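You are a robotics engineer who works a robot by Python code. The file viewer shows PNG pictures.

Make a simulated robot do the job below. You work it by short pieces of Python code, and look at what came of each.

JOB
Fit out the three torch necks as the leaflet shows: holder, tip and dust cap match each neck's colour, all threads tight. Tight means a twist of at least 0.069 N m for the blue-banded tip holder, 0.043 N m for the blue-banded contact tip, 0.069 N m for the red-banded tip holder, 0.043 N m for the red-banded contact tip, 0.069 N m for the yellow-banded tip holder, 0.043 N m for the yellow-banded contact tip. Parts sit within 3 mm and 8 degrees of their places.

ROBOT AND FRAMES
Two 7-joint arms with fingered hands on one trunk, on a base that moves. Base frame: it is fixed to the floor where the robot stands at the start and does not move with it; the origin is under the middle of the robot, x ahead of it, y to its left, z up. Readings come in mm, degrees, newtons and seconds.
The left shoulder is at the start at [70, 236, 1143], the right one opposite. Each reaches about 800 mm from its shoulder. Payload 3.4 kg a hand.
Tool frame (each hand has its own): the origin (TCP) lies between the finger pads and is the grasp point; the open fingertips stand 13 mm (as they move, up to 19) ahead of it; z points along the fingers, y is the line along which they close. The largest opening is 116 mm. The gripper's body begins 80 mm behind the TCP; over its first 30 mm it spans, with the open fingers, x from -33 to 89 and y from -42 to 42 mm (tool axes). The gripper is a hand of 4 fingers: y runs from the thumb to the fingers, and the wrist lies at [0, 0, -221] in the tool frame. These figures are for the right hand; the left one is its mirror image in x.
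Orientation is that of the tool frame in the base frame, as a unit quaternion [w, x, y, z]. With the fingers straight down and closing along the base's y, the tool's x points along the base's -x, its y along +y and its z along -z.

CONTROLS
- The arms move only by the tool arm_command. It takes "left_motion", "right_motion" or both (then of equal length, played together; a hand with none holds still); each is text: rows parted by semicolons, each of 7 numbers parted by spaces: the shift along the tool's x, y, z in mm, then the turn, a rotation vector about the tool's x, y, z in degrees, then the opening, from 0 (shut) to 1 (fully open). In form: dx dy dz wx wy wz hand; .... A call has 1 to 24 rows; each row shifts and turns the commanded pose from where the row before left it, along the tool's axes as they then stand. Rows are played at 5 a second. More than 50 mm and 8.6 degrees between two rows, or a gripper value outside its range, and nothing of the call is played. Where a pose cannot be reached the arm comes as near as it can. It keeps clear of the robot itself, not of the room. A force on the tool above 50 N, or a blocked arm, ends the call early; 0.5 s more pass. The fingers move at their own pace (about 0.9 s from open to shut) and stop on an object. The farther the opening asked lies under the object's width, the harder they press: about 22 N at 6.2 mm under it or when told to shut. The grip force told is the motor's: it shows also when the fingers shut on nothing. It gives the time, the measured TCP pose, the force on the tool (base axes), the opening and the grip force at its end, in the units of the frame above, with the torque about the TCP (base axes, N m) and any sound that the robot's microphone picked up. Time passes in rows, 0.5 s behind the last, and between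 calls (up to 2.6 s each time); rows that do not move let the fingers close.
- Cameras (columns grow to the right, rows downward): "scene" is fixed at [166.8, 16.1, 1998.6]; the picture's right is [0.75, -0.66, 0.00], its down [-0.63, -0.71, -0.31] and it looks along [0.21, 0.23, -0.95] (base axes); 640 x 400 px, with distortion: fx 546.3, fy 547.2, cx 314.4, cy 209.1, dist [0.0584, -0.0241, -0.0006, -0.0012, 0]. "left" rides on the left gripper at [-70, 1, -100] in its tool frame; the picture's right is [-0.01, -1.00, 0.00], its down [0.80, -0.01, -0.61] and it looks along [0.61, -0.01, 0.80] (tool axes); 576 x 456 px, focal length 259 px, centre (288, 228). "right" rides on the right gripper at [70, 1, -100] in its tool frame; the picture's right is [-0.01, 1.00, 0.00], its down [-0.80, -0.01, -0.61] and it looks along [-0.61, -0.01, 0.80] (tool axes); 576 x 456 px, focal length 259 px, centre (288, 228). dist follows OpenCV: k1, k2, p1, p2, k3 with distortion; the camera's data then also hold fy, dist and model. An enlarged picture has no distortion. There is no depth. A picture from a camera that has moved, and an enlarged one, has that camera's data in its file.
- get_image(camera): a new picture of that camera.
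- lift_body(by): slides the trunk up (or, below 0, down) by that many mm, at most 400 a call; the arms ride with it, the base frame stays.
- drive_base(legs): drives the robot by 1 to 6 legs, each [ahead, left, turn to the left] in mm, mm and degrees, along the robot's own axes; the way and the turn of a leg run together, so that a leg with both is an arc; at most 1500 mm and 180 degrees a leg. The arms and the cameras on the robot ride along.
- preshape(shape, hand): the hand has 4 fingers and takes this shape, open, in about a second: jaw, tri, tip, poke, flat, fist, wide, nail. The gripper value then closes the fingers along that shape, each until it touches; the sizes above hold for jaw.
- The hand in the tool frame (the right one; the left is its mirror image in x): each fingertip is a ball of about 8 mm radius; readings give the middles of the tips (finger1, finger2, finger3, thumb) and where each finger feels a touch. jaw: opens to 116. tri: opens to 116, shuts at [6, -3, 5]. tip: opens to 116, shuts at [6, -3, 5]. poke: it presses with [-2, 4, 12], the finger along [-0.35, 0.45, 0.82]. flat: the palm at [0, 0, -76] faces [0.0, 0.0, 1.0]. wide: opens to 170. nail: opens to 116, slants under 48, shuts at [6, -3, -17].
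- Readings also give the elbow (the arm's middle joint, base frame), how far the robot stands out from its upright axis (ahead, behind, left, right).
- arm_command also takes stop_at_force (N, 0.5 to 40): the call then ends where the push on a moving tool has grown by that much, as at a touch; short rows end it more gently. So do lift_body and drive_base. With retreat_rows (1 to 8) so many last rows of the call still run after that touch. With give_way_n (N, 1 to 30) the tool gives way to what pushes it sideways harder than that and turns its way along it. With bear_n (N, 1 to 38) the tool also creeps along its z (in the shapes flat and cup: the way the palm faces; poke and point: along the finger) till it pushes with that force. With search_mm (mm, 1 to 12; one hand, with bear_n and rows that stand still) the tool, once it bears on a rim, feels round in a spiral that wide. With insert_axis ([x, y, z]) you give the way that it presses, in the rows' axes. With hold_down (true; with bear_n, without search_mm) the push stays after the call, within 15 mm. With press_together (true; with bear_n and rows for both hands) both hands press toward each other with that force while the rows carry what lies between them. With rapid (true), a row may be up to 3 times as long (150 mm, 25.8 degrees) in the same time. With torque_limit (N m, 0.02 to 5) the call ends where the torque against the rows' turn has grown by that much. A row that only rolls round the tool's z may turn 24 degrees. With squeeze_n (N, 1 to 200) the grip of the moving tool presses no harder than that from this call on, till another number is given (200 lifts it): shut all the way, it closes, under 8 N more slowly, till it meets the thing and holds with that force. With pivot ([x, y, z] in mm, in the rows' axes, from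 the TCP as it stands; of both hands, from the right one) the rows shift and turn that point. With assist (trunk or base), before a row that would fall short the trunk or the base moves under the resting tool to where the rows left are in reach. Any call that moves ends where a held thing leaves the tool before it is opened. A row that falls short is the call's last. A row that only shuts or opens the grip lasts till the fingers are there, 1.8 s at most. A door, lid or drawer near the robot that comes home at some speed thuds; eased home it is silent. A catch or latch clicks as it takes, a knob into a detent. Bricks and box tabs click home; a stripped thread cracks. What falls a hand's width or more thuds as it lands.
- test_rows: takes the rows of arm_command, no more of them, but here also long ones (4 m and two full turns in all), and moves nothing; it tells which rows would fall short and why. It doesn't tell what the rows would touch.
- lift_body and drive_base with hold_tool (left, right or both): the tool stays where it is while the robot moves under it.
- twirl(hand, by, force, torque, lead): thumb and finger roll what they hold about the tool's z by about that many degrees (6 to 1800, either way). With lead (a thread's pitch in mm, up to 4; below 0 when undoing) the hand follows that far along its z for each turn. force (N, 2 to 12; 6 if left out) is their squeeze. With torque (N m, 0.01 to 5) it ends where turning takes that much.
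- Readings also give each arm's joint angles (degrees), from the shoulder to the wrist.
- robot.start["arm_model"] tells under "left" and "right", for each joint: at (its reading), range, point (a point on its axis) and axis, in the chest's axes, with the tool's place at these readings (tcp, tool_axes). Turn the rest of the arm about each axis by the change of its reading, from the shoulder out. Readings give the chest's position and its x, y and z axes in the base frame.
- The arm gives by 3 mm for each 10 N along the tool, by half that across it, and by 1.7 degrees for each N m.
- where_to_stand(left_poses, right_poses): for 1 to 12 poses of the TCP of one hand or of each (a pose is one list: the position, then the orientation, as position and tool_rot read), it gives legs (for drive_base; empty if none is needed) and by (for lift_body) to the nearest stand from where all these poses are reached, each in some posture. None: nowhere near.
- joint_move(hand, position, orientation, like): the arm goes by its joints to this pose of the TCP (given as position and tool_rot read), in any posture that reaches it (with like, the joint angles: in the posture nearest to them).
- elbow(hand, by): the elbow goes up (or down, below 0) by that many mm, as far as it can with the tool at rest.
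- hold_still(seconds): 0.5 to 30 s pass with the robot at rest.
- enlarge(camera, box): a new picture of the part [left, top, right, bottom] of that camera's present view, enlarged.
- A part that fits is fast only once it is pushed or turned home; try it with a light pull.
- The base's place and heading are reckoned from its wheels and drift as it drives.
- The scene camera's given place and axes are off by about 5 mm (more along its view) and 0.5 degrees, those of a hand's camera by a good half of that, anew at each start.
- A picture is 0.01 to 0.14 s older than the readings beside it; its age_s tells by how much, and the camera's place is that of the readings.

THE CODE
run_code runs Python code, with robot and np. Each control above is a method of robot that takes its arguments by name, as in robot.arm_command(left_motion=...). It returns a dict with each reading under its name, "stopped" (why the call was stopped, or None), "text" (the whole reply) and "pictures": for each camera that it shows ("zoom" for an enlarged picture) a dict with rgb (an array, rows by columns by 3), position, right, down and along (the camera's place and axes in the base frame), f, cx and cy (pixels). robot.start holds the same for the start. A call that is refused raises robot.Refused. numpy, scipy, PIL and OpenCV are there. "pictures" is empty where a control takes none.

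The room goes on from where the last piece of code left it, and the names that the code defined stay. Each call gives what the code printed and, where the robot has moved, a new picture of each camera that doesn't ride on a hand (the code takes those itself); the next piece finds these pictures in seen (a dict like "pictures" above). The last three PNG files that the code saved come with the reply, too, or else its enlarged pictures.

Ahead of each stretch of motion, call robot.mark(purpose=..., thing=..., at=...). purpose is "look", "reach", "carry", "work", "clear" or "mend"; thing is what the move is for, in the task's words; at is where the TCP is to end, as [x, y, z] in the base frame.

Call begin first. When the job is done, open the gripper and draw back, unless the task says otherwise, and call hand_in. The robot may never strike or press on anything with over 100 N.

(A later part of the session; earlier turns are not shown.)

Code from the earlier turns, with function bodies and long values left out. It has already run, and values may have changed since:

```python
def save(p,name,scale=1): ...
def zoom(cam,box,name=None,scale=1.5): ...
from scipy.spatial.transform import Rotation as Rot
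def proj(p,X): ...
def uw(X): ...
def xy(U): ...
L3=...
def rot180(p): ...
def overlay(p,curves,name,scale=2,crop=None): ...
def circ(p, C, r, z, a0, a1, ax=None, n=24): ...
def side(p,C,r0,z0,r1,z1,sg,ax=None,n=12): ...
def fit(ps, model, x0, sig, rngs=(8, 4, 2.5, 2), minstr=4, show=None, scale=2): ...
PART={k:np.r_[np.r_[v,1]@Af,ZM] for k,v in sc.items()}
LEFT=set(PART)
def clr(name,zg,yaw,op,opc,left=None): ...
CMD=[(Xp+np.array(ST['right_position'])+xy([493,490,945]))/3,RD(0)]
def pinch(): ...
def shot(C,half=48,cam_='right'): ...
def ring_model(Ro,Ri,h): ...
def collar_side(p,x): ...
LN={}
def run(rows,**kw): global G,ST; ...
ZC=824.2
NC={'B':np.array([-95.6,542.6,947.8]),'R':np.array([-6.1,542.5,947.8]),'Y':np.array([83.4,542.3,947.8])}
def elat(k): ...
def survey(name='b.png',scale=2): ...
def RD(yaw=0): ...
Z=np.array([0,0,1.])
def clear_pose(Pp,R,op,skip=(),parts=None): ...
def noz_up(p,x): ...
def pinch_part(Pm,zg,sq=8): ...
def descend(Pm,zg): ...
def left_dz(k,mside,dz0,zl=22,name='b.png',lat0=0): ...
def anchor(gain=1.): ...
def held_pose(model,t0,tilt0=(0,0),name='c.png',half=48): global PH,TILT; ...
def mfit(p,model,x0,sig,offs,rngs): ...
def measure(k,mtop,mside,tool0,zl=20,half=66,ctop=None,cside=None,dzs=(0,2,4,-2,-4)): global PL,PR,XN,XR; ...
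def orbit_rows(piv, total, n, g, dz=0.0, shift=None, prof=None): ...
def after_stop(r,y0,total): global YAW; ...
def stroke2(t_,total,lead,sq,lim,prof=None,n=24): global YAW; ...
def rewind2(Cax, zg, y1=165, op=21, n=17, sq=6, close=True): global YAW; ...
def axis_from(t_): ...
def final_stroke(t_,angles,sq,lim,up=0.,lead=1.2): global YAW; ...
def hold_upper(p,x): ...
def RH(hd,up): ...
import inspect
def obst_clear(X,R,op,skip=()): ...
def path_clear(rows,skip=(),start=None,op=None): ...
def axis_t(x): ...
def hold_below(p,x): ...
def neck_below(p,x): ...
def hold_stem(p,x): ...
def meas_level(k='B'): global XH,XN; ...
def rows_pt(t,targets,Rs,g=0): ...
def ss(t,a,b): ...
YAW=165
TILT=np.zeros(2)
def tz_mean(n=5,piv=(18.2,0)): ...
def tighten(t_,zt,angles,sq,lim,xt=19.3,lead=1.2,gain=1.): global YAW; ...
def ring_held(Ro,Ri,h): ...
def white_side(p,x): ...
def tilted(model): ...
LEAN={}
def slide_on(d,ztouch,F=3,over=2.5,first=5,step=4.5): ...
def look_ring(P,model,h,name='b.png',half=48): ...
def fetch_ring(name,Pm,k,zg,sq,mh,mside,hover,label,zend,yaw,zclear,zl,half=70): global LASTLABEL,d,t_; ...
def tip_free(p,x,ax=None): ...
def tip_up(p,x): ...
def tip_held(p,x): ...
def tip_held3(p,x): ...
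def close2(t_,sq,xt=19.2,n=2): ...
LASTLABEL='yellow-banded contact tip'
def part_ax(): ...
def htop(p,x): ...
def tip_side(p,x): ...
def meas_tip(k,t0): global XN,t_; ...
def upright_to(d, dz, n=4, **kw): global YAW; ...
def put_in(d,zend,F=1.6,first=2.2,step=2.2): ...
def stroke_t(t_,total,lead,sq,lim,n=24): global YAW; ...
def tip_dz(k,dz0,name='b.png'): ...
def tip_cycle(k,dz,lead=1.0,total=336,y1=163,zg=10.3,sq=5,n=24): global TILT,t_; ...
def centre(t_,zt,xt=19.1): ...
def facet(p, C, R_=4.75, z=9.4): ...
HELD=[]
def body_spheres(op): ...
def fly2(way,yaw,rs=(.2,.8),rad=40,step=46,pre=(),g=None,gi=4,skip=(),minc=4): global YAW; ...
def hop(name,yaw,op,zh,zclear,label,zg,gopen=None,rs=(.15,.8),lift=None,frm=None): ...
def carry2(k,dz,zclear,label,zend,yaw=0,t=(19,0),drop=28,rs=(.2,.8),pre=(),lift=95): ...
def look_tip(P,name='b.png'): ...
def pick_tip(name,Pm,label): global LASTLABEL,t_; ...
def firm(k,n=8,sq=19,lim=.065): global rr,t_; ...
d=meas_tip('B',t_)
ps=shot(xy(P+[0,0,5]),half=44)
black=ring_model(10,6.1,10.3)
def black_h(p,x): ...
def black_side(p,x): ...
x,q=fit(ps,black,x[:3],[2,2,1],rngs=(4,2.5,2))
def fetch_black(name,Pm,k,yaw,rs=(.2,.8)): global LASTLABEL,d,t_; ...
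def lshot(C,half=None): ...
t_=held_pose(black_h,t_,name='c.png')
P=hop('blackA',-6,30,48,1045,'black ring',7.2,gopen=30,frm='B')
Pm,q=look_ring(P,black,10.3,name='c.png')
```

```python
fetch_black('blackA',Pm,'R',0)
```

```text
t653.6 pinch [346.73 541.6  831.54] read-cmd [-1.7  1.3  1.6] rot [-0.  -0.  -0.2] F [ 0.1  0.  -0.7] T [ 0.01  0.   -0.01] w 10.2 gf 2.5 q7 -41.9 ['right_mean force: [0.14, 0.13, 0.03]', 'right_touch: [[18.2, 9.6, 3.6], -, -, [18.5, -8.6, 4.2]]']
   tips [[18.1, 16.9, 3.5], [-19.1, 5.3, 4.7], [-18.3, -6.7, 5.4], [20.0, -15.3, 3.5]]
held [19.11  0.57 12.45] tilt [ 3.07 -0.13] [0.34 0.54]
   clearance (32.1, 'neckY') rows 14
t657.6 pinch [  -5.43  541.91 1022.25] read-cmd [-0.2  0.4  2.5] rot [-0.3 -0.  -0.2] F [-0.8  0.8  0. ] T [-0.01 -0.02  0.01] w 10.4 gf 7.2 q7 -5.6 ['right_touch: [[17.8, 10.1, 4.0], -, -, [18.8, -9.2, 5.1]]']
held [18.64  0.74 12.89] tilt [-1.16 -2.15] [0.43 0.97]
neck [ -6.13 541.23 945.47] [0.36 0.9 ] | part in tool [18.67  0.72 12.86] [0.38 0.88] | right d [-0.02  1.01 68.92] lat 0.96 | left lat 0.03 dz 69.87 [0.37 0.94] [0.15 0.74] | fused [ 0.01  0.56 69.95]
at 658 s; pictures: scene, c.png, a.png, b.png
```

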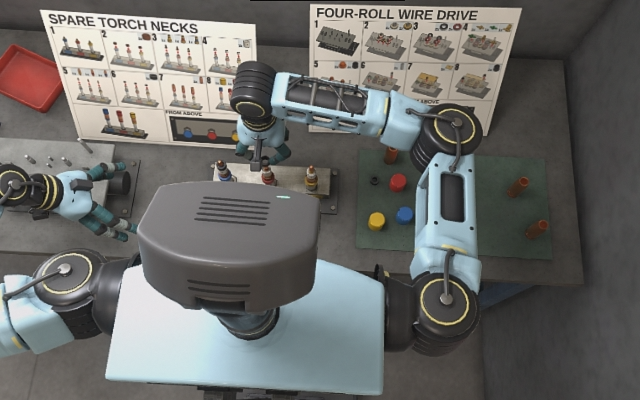

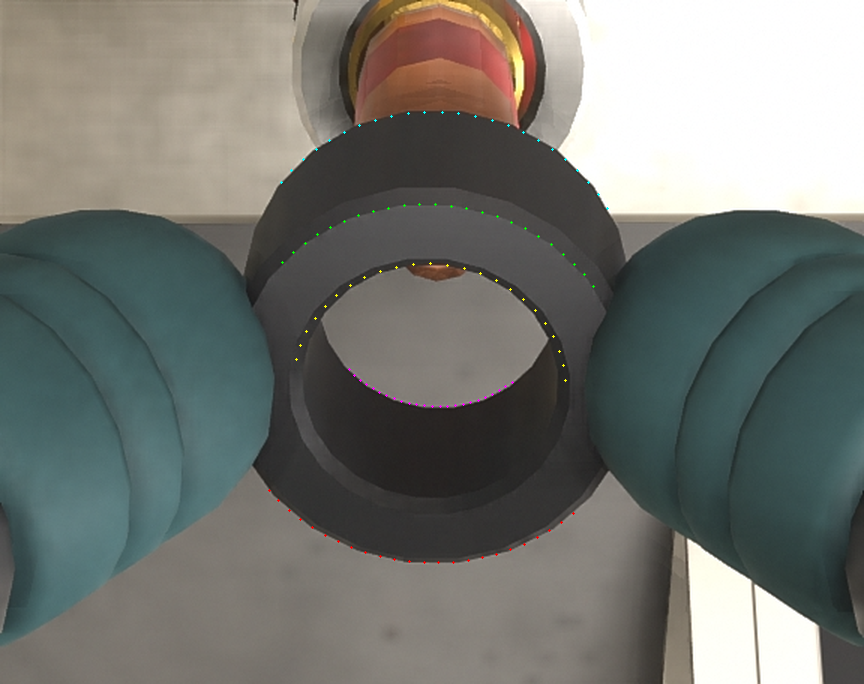

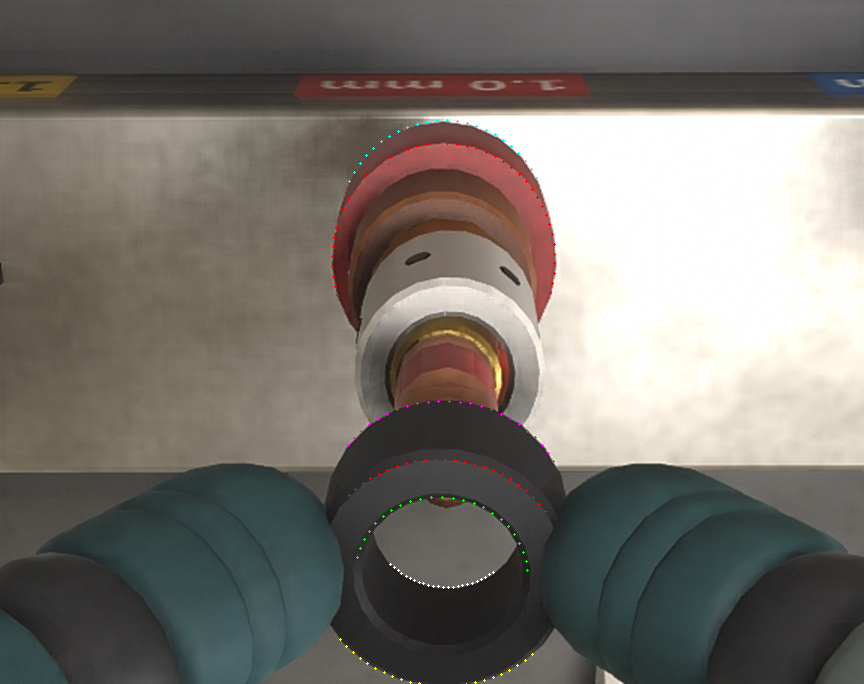

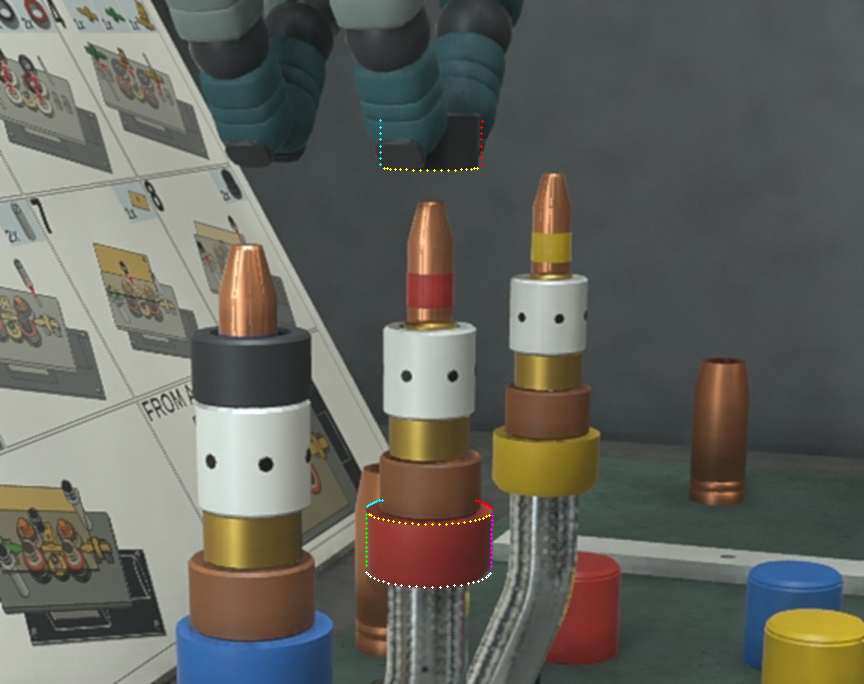

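```python
r=slide_on(d,38.5,first=6,over=3)
dz=left_dz('R',black_side,38.7,zl=30)
if abs(dz-38.8)<.7:
    P=hop('blackC',105,30,84,1045,'black ring',7.2,gopen=30,frm='R',rs=(.2,.85))
    anchor(); p=survey('a.png',1.5)
    Pm,q=look_ring(P,black,10.3,name='c.png')
    dz=left_dz('R',black_side,38.7,zl=30)
```

```text
planned end [ -5.44 541.35 987.79]
t660.1 pinch [ -5.44 541.35 992.91] read-cmd [0.1 0.6 0.8] rot [-0.3 -0.  -0.2] F [-0.6  0.5  1.9] T [-0.02  0.01  0.01] w 10.5 gf 6.7 q7 -6.1 ['right_touch: [[17.5, 10.2, 4.1], -, -, [19.5, -8.7, 4.1]]', "stopped in row 8 (right hand): the force on the tool changed by as much as was asked; the commanded pose now lies on the row's line, as far along as the tool got"]
left: lat 0.34 dz 37.92 [0.35 0.95] [0.81 0.76]
at 660 s; pictures: scene, b.png
```

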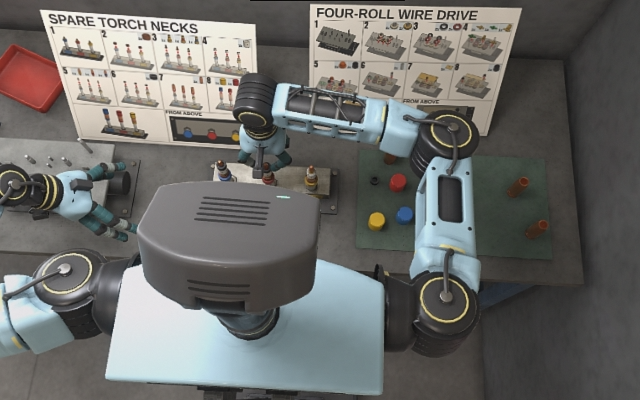

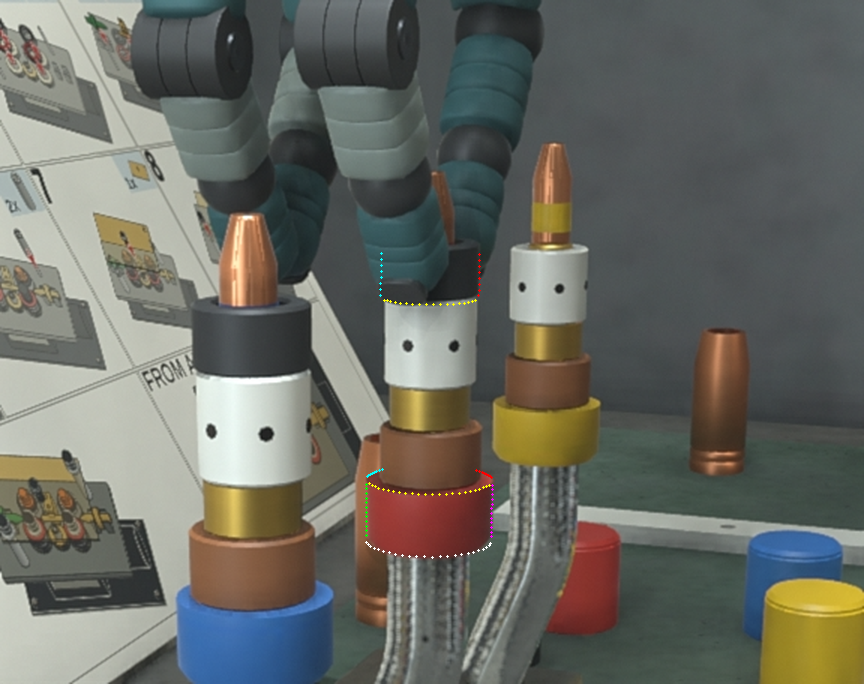

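```python
P=hop('blackC',105,30,52,1045,'black ring',7.2,gopen=30,frm='R',rs=(.15,.7))
anchor(); p=survey('a.png',1.5)
Pm,q=look_ring(P,black,10.3,name='c.png')
dz=left_dz('R',black_side,38.7,zl=30)
```

```text
t661.2 pinch [ -5.44 541.35 992.91] read-cmd [0.2 0.5 0.5] rot [-0.3 -0.  -0.2] F [ 0.1 -1.3 -0.2] T [-0.01  0.   -0.01] w 29.6 gf 0.0 q7 -6.1 ['right_mean force: [0.14, -0.04, 0.28]']
   clearance (24.5, 'neckY') rows 15
t665.3 pinch [225.4 590.8 876.2] read-cmd [ 0.9  0.4 -1.4] rot [-0.2  0.  -0. ] F [-0.1 -0.4 -0.4] T [0.02 0.04 0.02] w 30.0 gf 0.0 q7 -134.4 []
found [225.83 591.27 823.08] [0.33 0.52]
left: lat -0.04 dz 38.72 [0.53 0.92] [0.47 0.91]
at 665 s; pictures: scene, a.png, c.png, b.png
```

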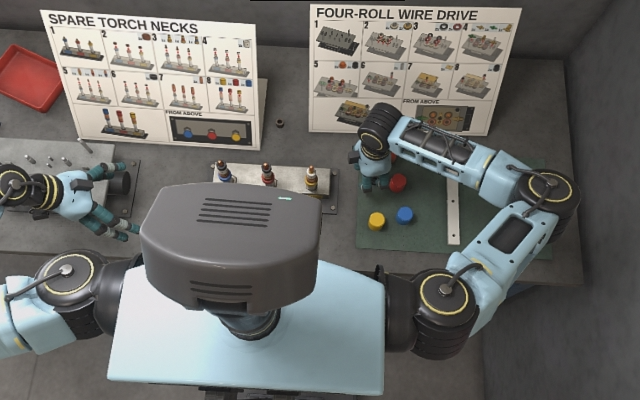

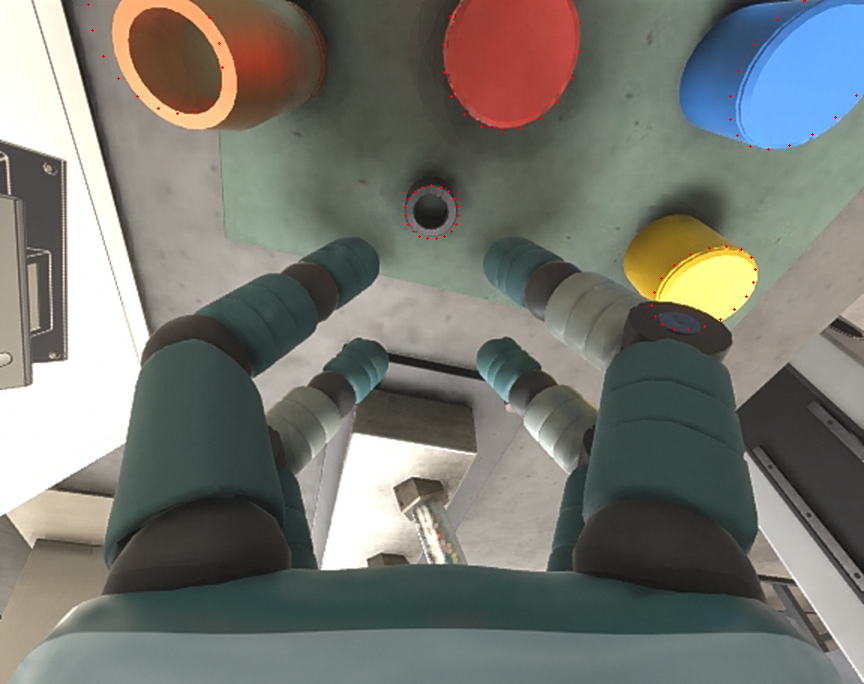

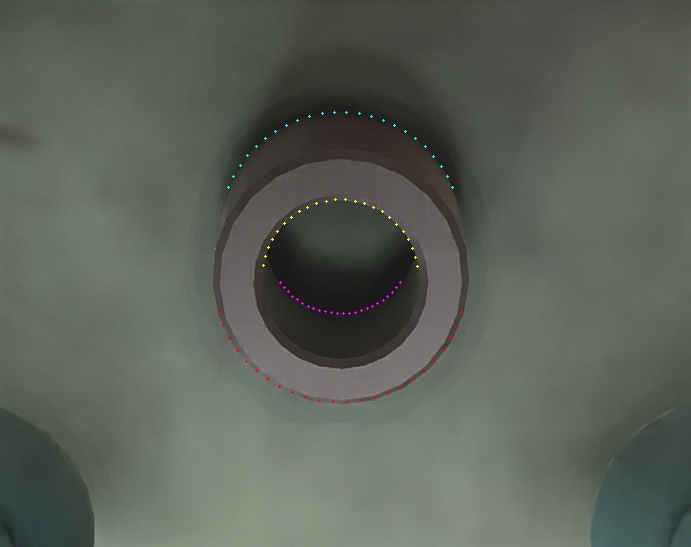

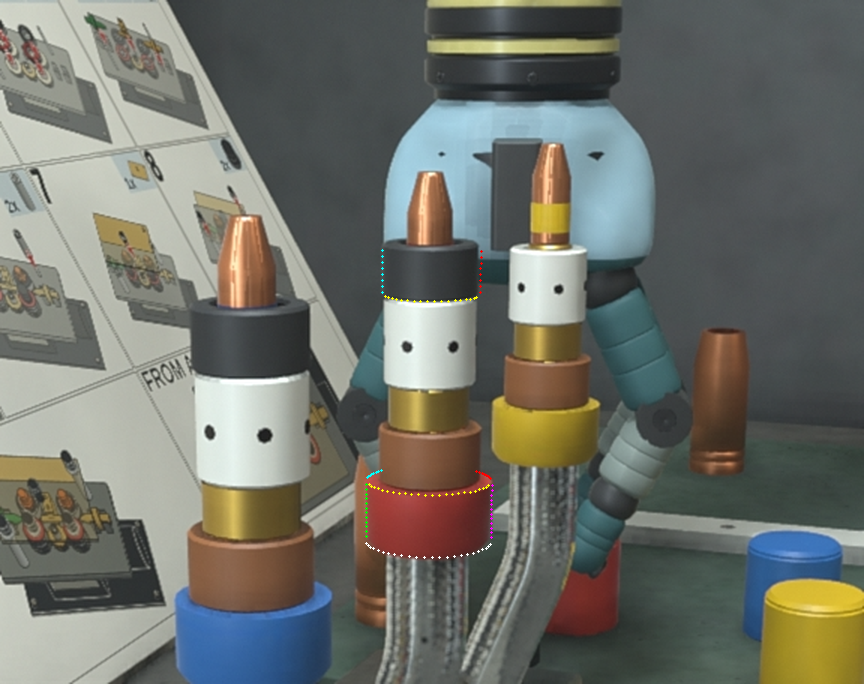

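```python
L2=LEFT-{'blackC'}
for nm in ('nozA','nozB','nozC'):
    print(nm,[(y,)+clear_pose(np.r_[PART[nm][:2],ZC+45],RD(y),40,skip=(nm,),parts={k:PART[k] for k in L2}) for y in range(-180,180,20)])
fetch_black('blackC',Pm,'Y',20,rs=(.25,.9))
```

```text
nozA [(-180, 12.0, 'capR'), (-160, 14.9, 'capR'), (-140, 7.7, 'capR'), (-120, 7.9, 'capR'), (-100, 16.0, 'capR'), (-80, 18.5, 'capR'), (-60, 20.3, 'capR'), (-40, 26.1, 'capR'), (-20, 34.5, 'capR'), (0, 43.7, 'capR'), (20, 46.2, 'capR'), (40, 37.0, 'capR'), (60, 28.2, 'capR'), (80, 21.5, 'capR'), (100, 18.5, 'capR'), (120, 19.5, 'capR'), (140, 9.1, 'capR'), (160, 7.3, 'capR')]
nozB [(-180, 34.1, 'nozC'), (-160, 46.9, 'nozC'), (-140, 32.7, 'nozC'), (-120, 23.2, 'nozC'), (-100, 25.7, 'nozC'), (-80, 37.2, 'nozC'), (-60, 37.6, 'nozC'), (-40, 45.6, 'nozC'), (-20, 58.0, 'nozC'), (0, 70.9, 'nozC'), (20, 68.4, 'nozC'), (40, 70.5, 'nozC'), (60, 56.7, 'nozC'), (80, 44.6, 'nozC'), (100, 37.2, 'nozC'), (120, 37.5, 'nozC'), (140, 24.9, 'nozC'), (160, 23.6, 'nozC')]
nozC [(-180, 70.9, 'nozB'), (-160, 68.4, 'nozB'), (-140, 70.5, 'nozB'), (-120, 56.7, 'nozB'), (-100, 44.6, 'nozB'), (-80, 37.2, 'nozB'), (-60, 37.5, 'nozB'), (-40, 24.9, 'nozB'), (-20, 23.6, 'nozB'), (0, 34.1, 'nozB'), (20, 46.9, 'nozB'), (40, 32.7, 'nozB'), (60, 23.2, 'nozB'), (80, 25.7, 'nozB'), (100, 37.2, 'nozB'), (120, 37.6, 'nozB'), (140, 45.6, 'nozB'), (160, 58.0, 'nozB')]
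t668.0 pinch [225.83 591.27 830.28] read-cmd [-0.4  0.5  4.5] rot [0.1 0.1 0.1] F [ 0.3 -1.   1.9] T [-0.06  0.03 -0.01] w 10.6 gf 7.2 q7 -135.3 ['right_mean force: [-0.33, -0.44, 1.59]', 'right_touch: [-, [-18.3, 6.4, 11.8], -, -]']
   tips [[19.1, 17.7, 4.4], [-19.5, 8.4, 6.3], [-18.9, -7.2, 5.3], [19.3, -16.4, 5.2]]
held [20.04  0.23 12.96] tilt [-1.71  0.25] [0.49 0.49]
   clearance (30.4, 'nozA') rows 11
t670.8 pinch [  84.5   542.62 1022.76] read-cmd [-1.1  0.3  2.2] rot [-0.  -0.1  0.3] F [ 0.  -0.1 -0.2] T [-0.03  0.   -0.02] w 11.7 gf 6.9 q7 -29.6 ['right_touch: [[19.0, 9.8, 4.2], -, -, [17.7, -9.0, 5.0]]']
held [19.68  0.48 12.15] tilt [-1.21 -0.42] [0.38 0.88]
neck [ 84.77 541.06 945.95] [0.21 0.99] | part in tool [19.74  0.45 12.05] [0.36 0.77] | right d [-0.44  0.71 69.76] lat 0.80 | left lat 0.22 dz 70.62 [0.4  0.98] [0.25 1.  ] | fused [-0.33  0.4  70.63]
at 671 s; pictures: scene, c.png, a.png, b.png
```

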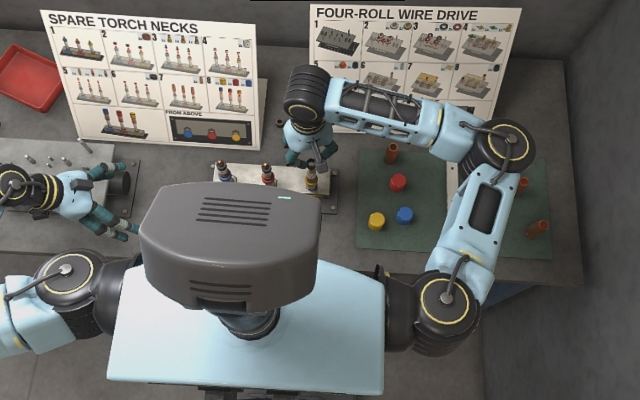

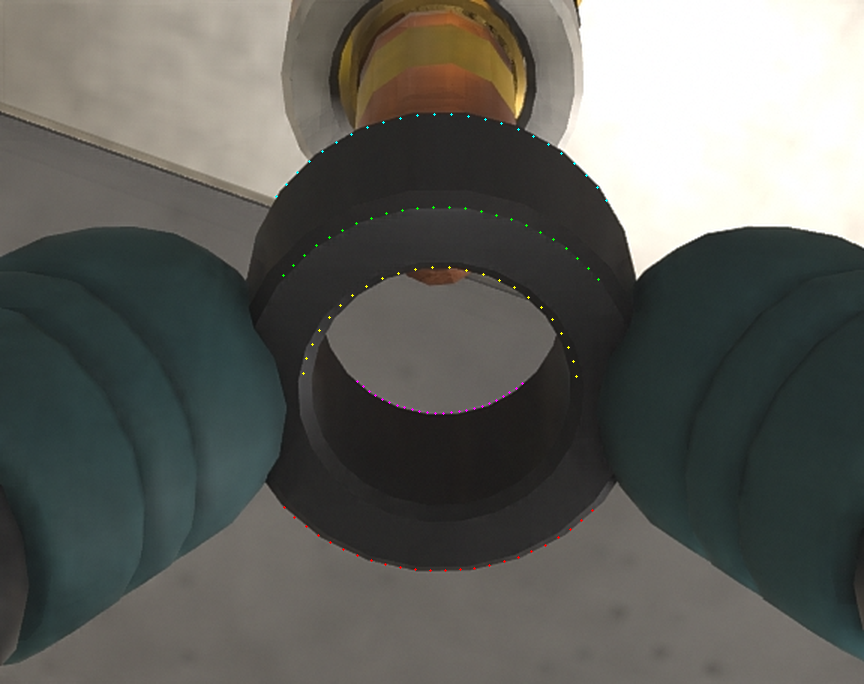

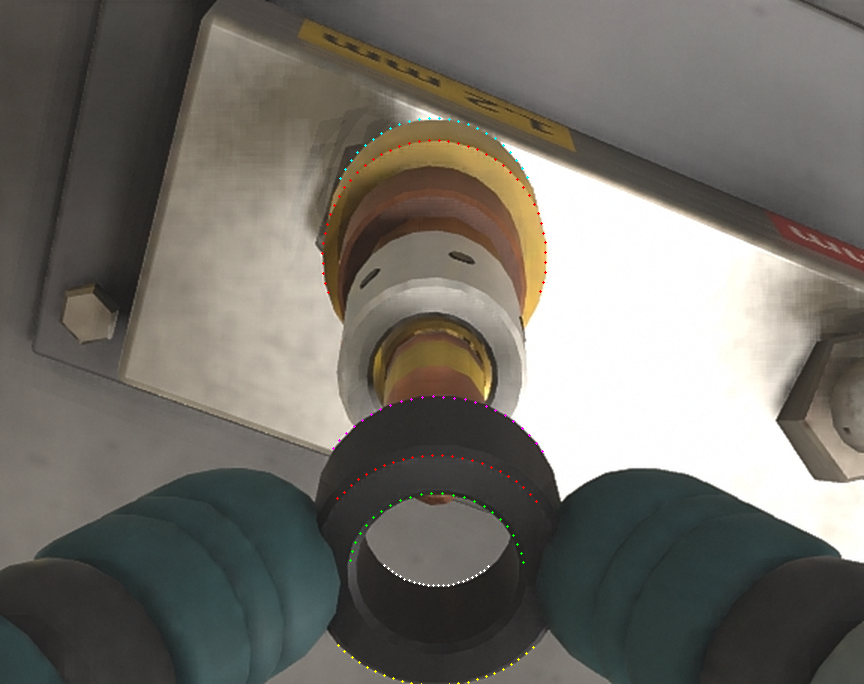

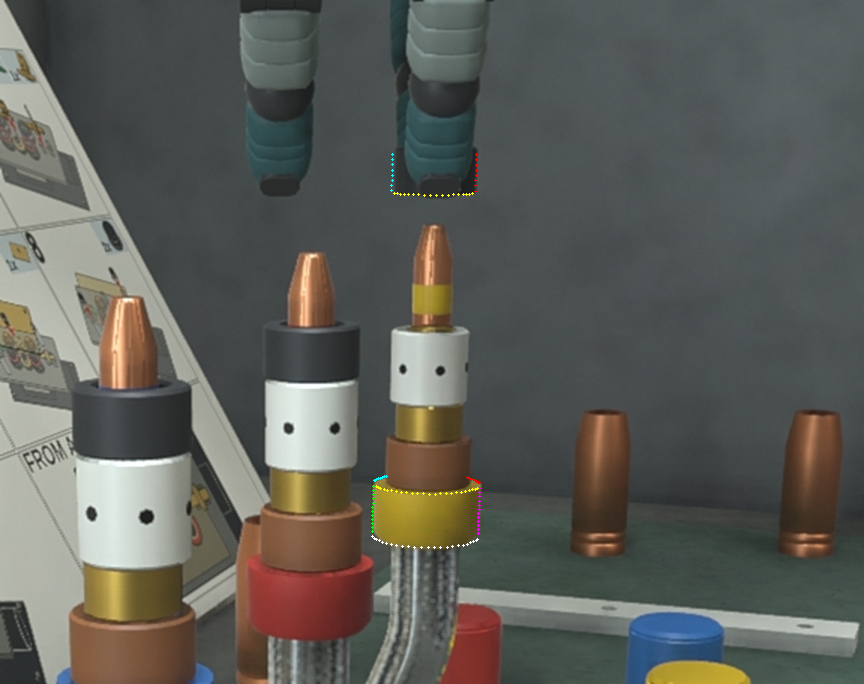

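```python
src=inspect.getsource(obst_clear).replace(",leaf=(-500,700,690,900,1100)","").replace("    return best","    v=((705+.4*(Pw[:,2]-823)-Pw[:,1])*.93-S[:,3]).min()\n    if v<best[0]: best=(round(float(v),1),'leaf')\n    return best")
exec(src)
r=slide_on(d,38.5,first=6,over=3)
dz=left_dz('Y',black_side,38.7,zl=30)
if abs(dz-38.6)<.9:
    P=hop('nozA',15,40,90,1045,'copper nozzle',45,gopen=30,frm='Y')
    anchor(); p=survey('a.png',1.5)
    ps=shot(xy(P+[0,0,48]),half=80)
    x,q=mfit(ps,noz_up,xy(P),[3,3,1.2],[np.array([a,b,0]) for a in (-2,0,2) for b in (-2,0,2)],(14,8,4,2.5,2)); Pm=uw(x); print(Pm,q)
    overlay(ps,[proj(ps,c_) for c_ in noz_up(ps,x)],'c.png',1.5)
    dz=left_dz('Y',black_side,38.7,zl=30)
```

```text
planned end [ 84.83 542.22 987.62]
t673.3 pinch [ 84.83 542.22 991.27] read-cmd [-0.8  1.   0.8] rot [-0.  -0.1  0.3] F [ 0.  -1.1  1.3] T [-0.06 -0.06  0.01] w 11.8 gf 7.2 q7 -30.4 ['right_touch: [[18.5, 9.7, 4.0], -, -, [18.7, -9.1, 4.4]]', "stopped in row 8 (right hand): the force on the tool changed by as much as was asked; the commanded pose now lies on the row's line, as far along as the tool got"]
left: lat -0.15 dz 38.34 [0.34 0.95] [0.61 0.88]
t674.5 pinch [ 84.83 542.22 991.27] read-cmd [-0.4 -0.   0. ] rot [ 0.1 -0.1  0.3] F [-0.4  0.  -1.4] T [-0.04 -0.01  0.02] w 28.5 gf 0.0 q7 -30.3 ['right_mean force: [0.11, -0.25, 0.79]']
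   clearance (37.0, 'leaf') rows 9
t676.9 pinch [262.4 649.1 914.2] read-cmd [-0.9  0.1  1.2] rot [ 0.1  0.1 -0.1] F [0.7 0.8 0.1] T [ 0.01  0.04 -0.01] w 38.8 gf 0.1 q7 -61.7 []
[259.05 647.62 824.55] [0.36 0.91]
left: lat -0.05 dz 38.31 [0.34 0.94] [0.54 1.  ]
at 677 s; pictures: scene, a.png, c.png, b.png
```

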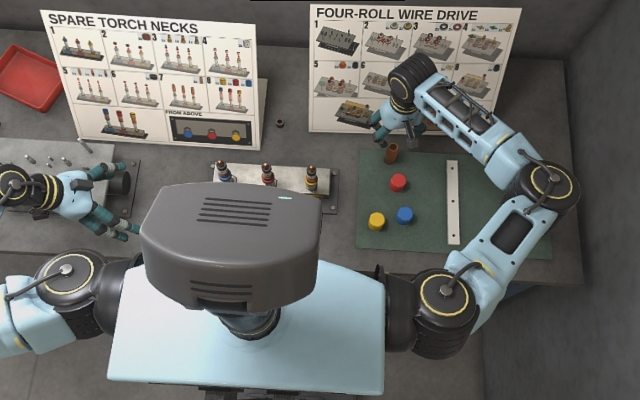

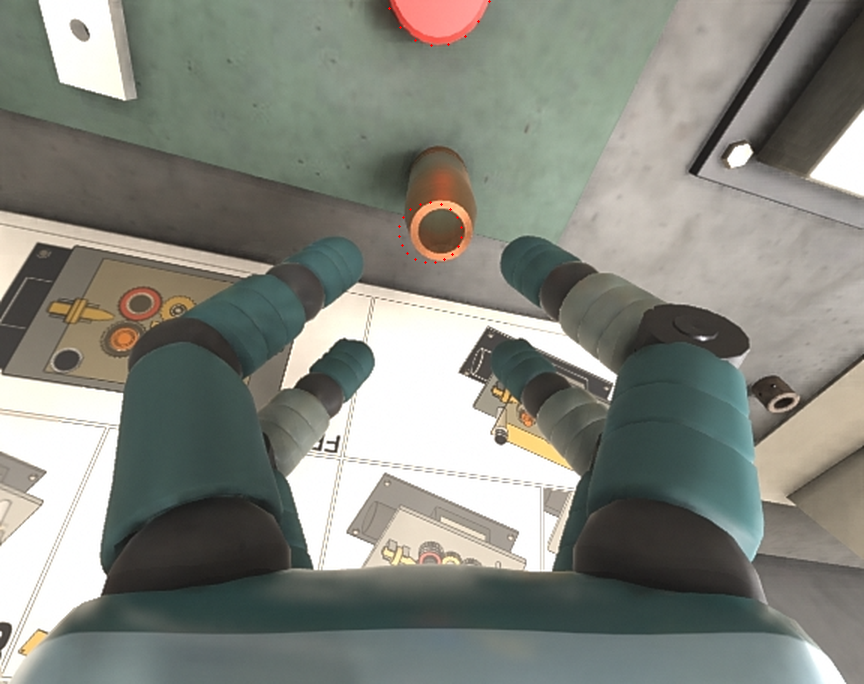

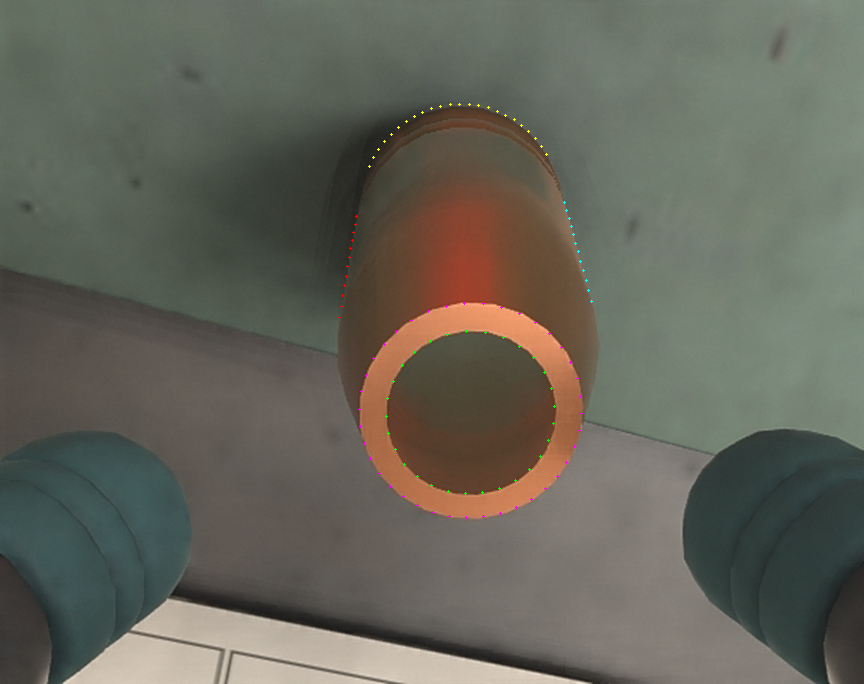

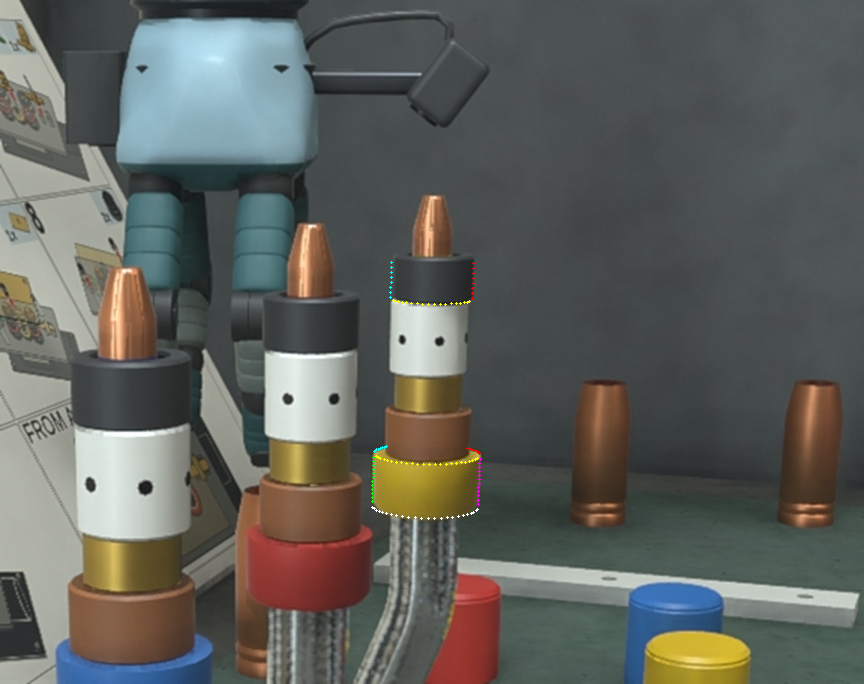

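```python
def noz_held(p,x):
    C=x[:3]; ax=CMD[1]@np.array([np.sin(np.radians(x[3])),np.sin(np.radians(x[4])),-1]) if len(x)>3 else None
    return [side(p,C,13.4,12,13.4,30,1,ax,n=10),side(p,C,13.4,12,13.4,30,-1,ax,n=10),circ(p,C,13.1,.3,-60,60,ax),circ(p,C,10.3,69.2,0,360,ax,n=40),circ(p,C,7.8,69.2,0,360,ax,n=30)]
def noz_pose(t0,tilt0=(0,0),name='c.png',free=True):
    global TILT,PH
    p=shot(CMD[0]+CMD[1]@np.array([19,0,2.]),half=84); PH=p; best=None
    for dx,dy in [(0,0),(-1.5,0),(1.5,0),(0,1.5),(0,-1.5)]:
        x,q=fit(p,noz_held,np.r_[CMD[0]+CMD[1]@(np.array(t0,float)+[dx,dy,0]),tilt0],[2,2,1.5]+([2,2] if free else [.01,.01]),rngs=(14,8,4,2.5,2)); sc_=q[1]**2/(q[0]+.4)
        if best is None or sc_>best[0]: best=(sc_,x,q)
    _,x,q=best; TILT=x[3:]; t=CMD[1].T@(x[:3]-CMD[0]); a=np.r_[np.sin(np.radians(TILT)),-1]; print('held foot',t,'at pinch',t+a*(t[2]-5),'tilt',TILT,q)
    if name: overlay(p,[proj(p,c_) for c_ in noz_held(p,x)],name,1.5)
    return t
r=descend(Pm,46)
t_=noz_pose([19,0,51],free=False)
```

```text
t678.2 pinch [259.05 647.62 870.55] read-cmd [1.3 1.3 1. ] rot [-0.2  0.1  0.1] F [-0.1  0.6  0.1] T [ 0.02 -0.01 -0.01] w 38.8 gf 0.1 q7 -62.3 []
held foot [19.4  -0.47 51.68] at pinch [19.4  -0.47  5.  ] tilt [0. 0.] [0.4  0.94]
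at 678 s; pictures: scene, c.png
```

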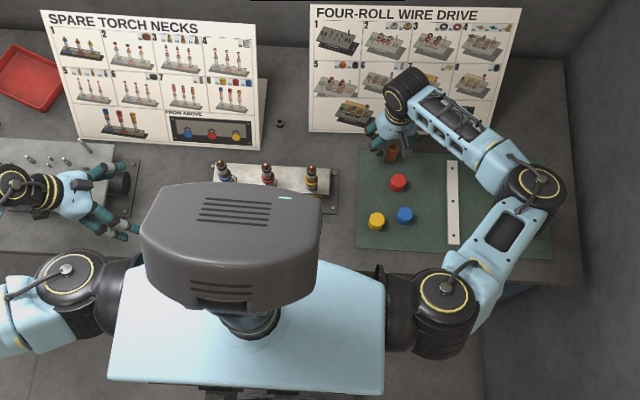

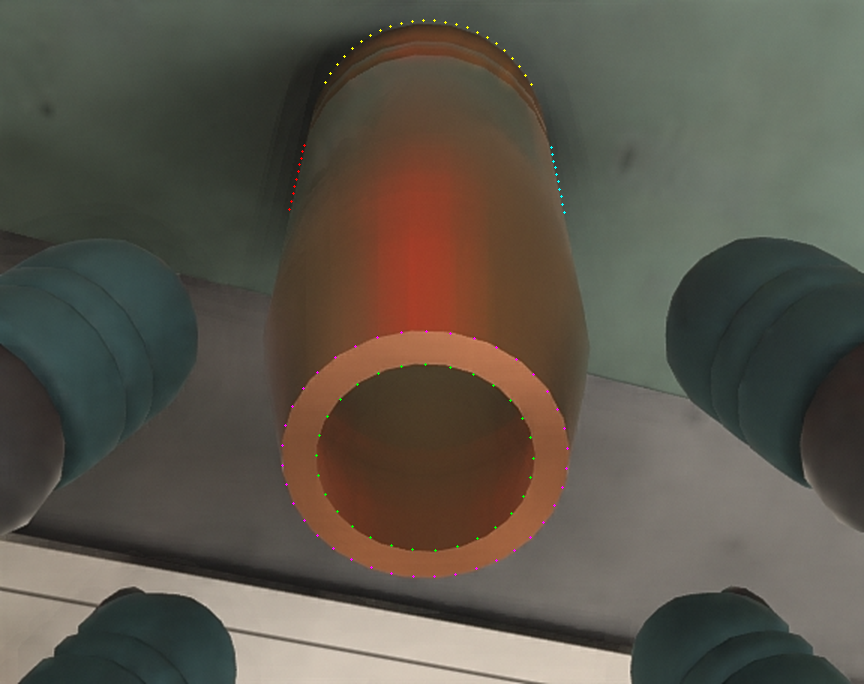

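```python
r=run([np.zeros(7)]*3,squeeze_n=12); print(r['right_fingertips']); LEFT.discard('nozA'); LASTLABEL='copper nozzle'
t_=noz_pose(t_); HELD[:]=[(19,0,z_,14) for z_ in (10,25,40)]
assert np.abs(TILT).max()<4
r=carry2('B',68+t_[2]-5,1085,LASTLABEL,t_[2]-5,yaw=5,t=(t_[0],t_[1]),drop=18,pre=(6,),lift=110)
t_=noz_pose(t_,tuple(TILT))
pl=lshot(LN['B'][:3]+[0,0,52],half=80); save(pl,'b.png',1.5)
```

```text
t680.1 pinch [259.05 647.62 870.55] read-cmd [1.1 1.2 1. ] rot [-0.2  0.1  0.1] F [-0.9  0.9  0.3] T [ 0.   -0.01 -0.01] w 14.0 gf 8.4 q7 -62.3 ['right_mean force: [0.0, 0.06, 0.07]', 'right_touch: [[19.1, 14.0, 5.1], -, -, [16.7, -12.5, 5.0]]']
[[18.9, 21.8, 4.6], [-19.4, 7.6, 4.3], [-19.3, -7.2, 5.2], [19.0, -19.5, 5.3]]
held foot [19.06 -0.82 51.05] at pinch [19.06  0.82  5.  ] tilt [-0.01  2.04] [0.18 0.96]
   clearance (31.5, 'neckY') rows 15
t683.7 pinch [ -96.34  542.4  1061.85] read-cmd [-1.   0.7 -0.8] rot [-0.1 -0.3  0.2] F [ 0.5  0.1 -1.3] T [-0.01  0.01  0.02] w 15.9 gf 11.9 q7 -11.8 ['right_touch: [[19.1, 14.7, 4.6], -, -, [18.2, -12.0, 3.7]]']
held foot [19.52 -1.04 50.22] at pinch [18.82  0.53  5.  ] tilt [-0.88  1.99] [0.23 0.97]
at 684 s; pictures: scene, c.png, b.png
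```

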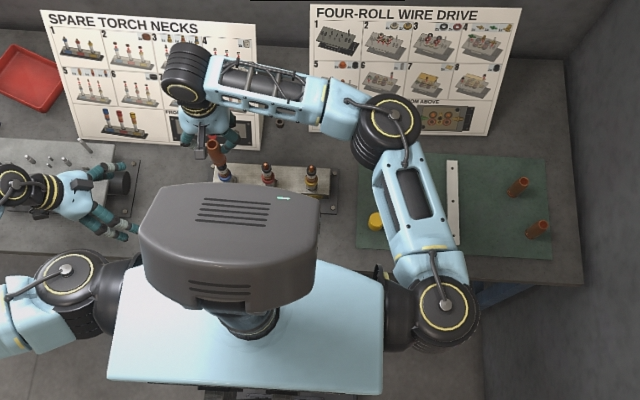

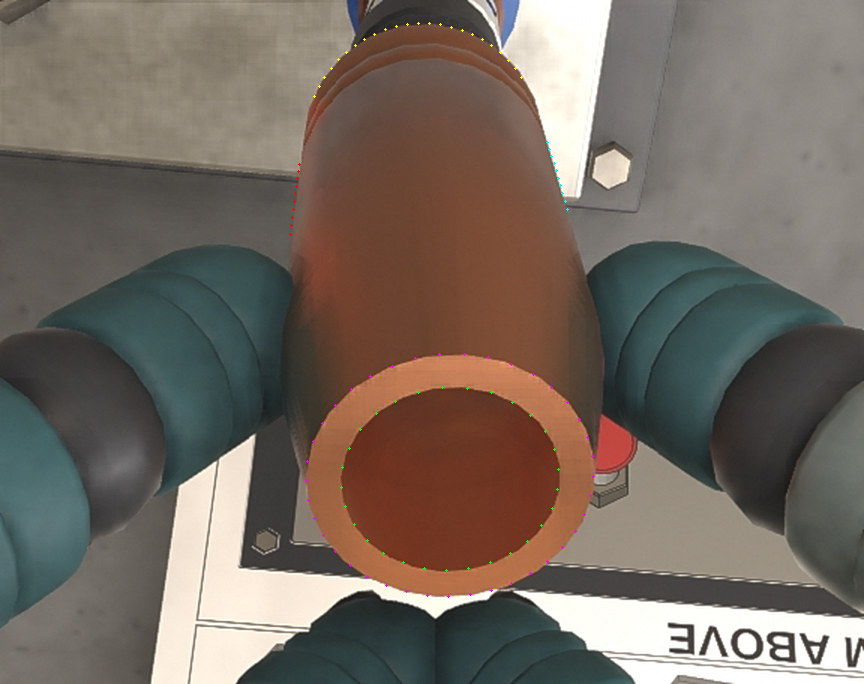

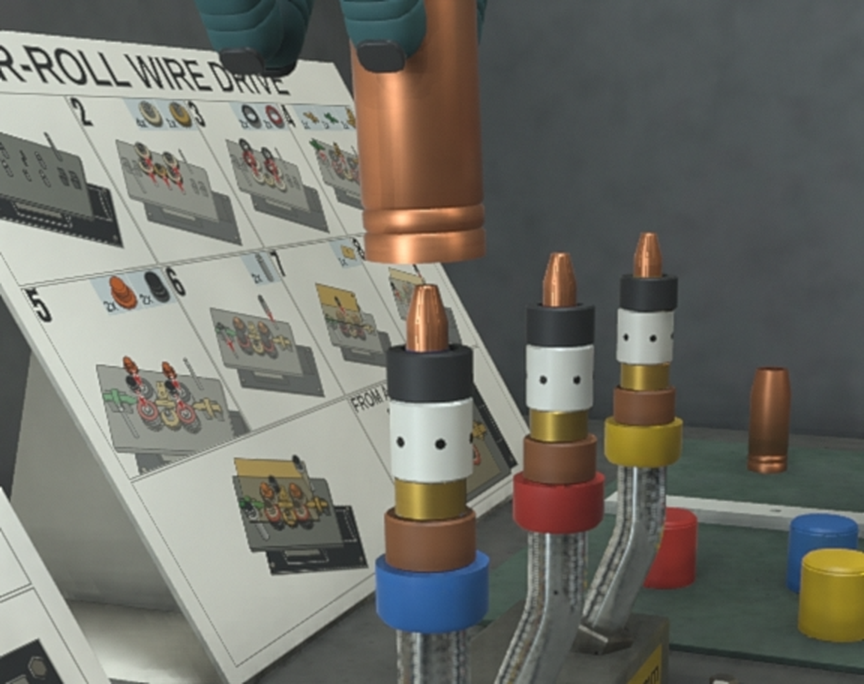

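```python
def noz_side(p,x):
    C=x[:3]; ax=axis_t(x)
    return [side(p,C,13.4,13,13.4,36,1,ax,n=14),side(p,C,13.4,13,13.4,36,-1,ax,n=14),side(p,C,13.4,1,13.4,5,1,ax,n=4),side(p,C,13.4,1,13.4,5,-1,ax,n=4),circ(p,C,13.2,.1,-70,70,ax,n=18)]
def collar_near(p,x): return [circ(p,x[:3],13.2,0,-95,95,n=44),circ(p,x[:3],13.2,-12.3,-60,60)]
def meas_noz(k,t0):
    global t_,AXN
    t_=noz_pose(t0,tuple(TILT),name=None); xr=CMD[0]+CMD[1]@t_; a=uw(part_ax()); tl=np.degrees(a[:2]); e=elat(k); eu=uw(e)[:2]
    dz0=uw(xr)[2]-NC[k][2]
    pl=lshot(LN[k][:3]+[0,0,(dz0+24)/2],half={'B':1.,'R':.76,'Y':.62}[k]*max(56,(dz0+56)*.66))
    xl,ql=fit(pl,collar_side,LN[k],[1,1,1.5,.01,.01],rngs=(12,8,6,4,2.5,2))
    xs,qs=mfit(pl,noz_side,np.r_[xl[:3]+[0,0,dz0],tl],[1,1,2,1.5,1.5],[np.array([0,0,z_])+e*l_ for z_ in (0,2,4,-2) for l_ in (0,1.5,-1.5)],(6,4,2.5,2)); dl=xs[:3]-xl[:3]; dl=dl-e*LEAN[k]*dl[2]
    pr=shot((xr+xy(NC[k]-[0,0,6]))/2+CMD[1][:,0]*10,half=48)
    xn,qn=mfit(pr,collar_near,xr-[0,0,dl[2]-.8],[2,2,.7],[CMD[1]@np.array([a_,b_,0.]) for a_ in (0,1.5,-1.5,3,-3) for b_ in (0,1.5,-1.5,3,-3)],(10,6,4,2.5,2))
    d=xr-xn; rd=xn-pr['position']; rd/=np.linalg.norm(rd); e1=np.cross(rd,[0,0,1.]); e1/=np.linalg.norm(e1); e2=np.cross(rd,e1)
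    A=np.array([e1/.1,e2/.4,rd/1.5,e/.2,np.array([0,0,1.])/.3]); b_=np.array([e1@d/.1,e2@d/.4,rd@d/1.5,e@dl/.2,dl[2]/.3])
    df=np.linalg.lstsq(A,b_,rcond=None)[0]
    tl_l=eu@xs[3:]-np.degrees(LEAN[k]); ty=uw(CMD[1][:,1])[:2]; tx=uw(CMD[1][:,0])[:2]
    tf=np.linalg.lstsq(np.array([ty/.2,tx/.7,eu/.25]),np.array([ty@tl/.2,tx@tl/.7,tl_l/.25]),rcond=None)[0]; AXN=xy(np.r_[np.radians(tf),1])
    print('collar',uw(xn),qn,'| right d',uw(d),'lat %.2f'%(e@d),'| left lat %.2f dz %.2f'%(e@dl,dl[2]),ql,qs,'| fused',uw(df),'| lean right',tl,'left %.1f (right %.1f)'%(tl_l,eu@tl),'fused',tf)
    overlay(pr,[proj(pr,c_) for c_ in collar_near(pr,xn)+noz_held(pr,np.r_[xr,TILT])],'a.png',1.5)
    overlay(pl,[proj(pl,c_) for c_ in noz_side(pl,xs)+collar_side(pl,xl)],'b.png',1.8)
    return uw(df)
d=meas_noz('B',t_)
```

```text
held foot [19.54 -1.03 50.19] at pinch [18.84  0.53  5.  ] tilt [-0.88  1.99] [0.25 0.96]
collar [-96.38 541.64 948.44] [0.39 1.  ] | right d [ 1.12  0.31 68.22] lat -0.18 | left lat 0.66 dz 69.19 [0.37 0.98] [0.2  0.96] | fused [ 1.04  0.97 69.06] | lean right [-2.06  0.7 ] left 1.3 (right 1.5) fused [-2.03  0.5 ]
at 684 s; pictures: a.png, b.png
```

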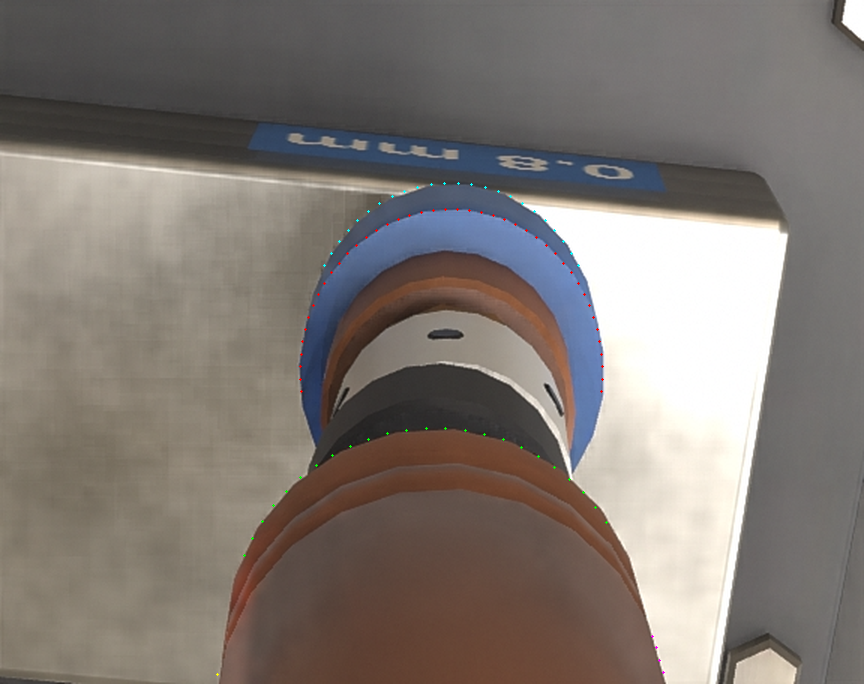

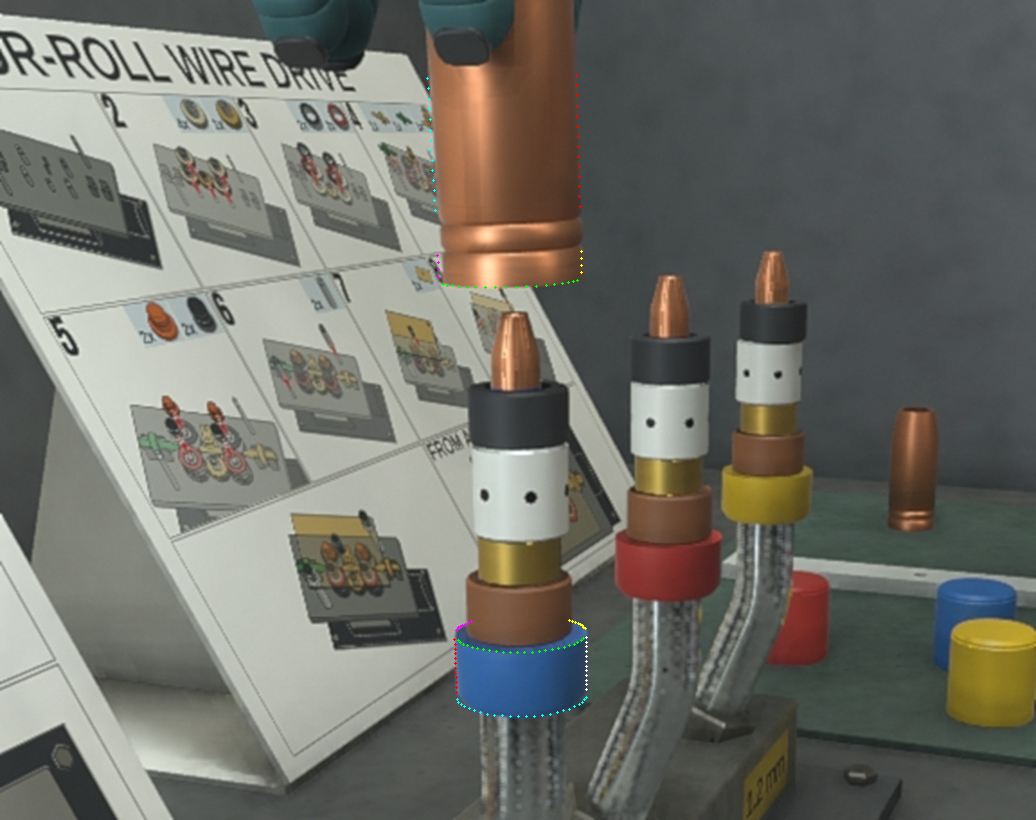

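```python
def sleeve_down(d,zend,ax,F=4,first=12,step=4.8):
    global YAW
    C0=uw(CMD[0]+CMD[1]@t_); rv=np.cross(ax/np.linalg.norm(ax),Z); R0=CMD[1].copy(); tot=d[2]-zend; n=int(np.ceil(tot/step))
    zs=tot*np.arange(1,n+1)/n; f=np.minimum(1,zs/first)
    rows=rows_pt(t_,[C0-[d[0]*f_,d[1]*f_,z_] for z_,f_ in zip(zs,f)],[Rot.from_rotvec(rv*f_).as_matrix()@R0 for f_ in f])
    return run(rows,stop_at_force=F)
r=sleeve_down(d-[.2,0,0],-1,AXN,first=9)
d=meas_noz('B',t_)
```

```text
planned end [-95.58 541.04 991.8 ]
t687.2 pinch [ -95.58  541.04 1000.9 ] read-cmd [-0.6  0.   0.8] rot [-0.1 -0.6  0.1] F [-0.1  0.1 -3.4] T [0.09 0.04 0.01] w 16.1 gf 11.7 q7 -10.9 ['right_touch: [[19.2, 14.0, 4.3], -, -, [18.7, -12.2, 3.7]]', "stopped in row 15 (right hand): the force on the tool changed by as much as was asked; the commanded pose now lies on the row's line, as far along as the tool got"]
held foot [20.4  -0.87 49.8 ] at pinch [19.94  0.78  5.  ] tilt [-0.58  2.11] [0.41 0.89]
collar [-96.37 542.34 947.94] [0.41 0.9 ] | right d [ 0.19 -2.23  8.14] lat -2.11 | left lat -0.21 dz 9.10 [0.36 0.95] [0.4  0.93] | fused [-0.08 -0.71  8.8 ] | lean right [-0.12 -0.1 ] left -0.5 (right -0.0) fused [-0.07 -0.53]
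at 687 s; pictures: scene, a.png, b.png
```

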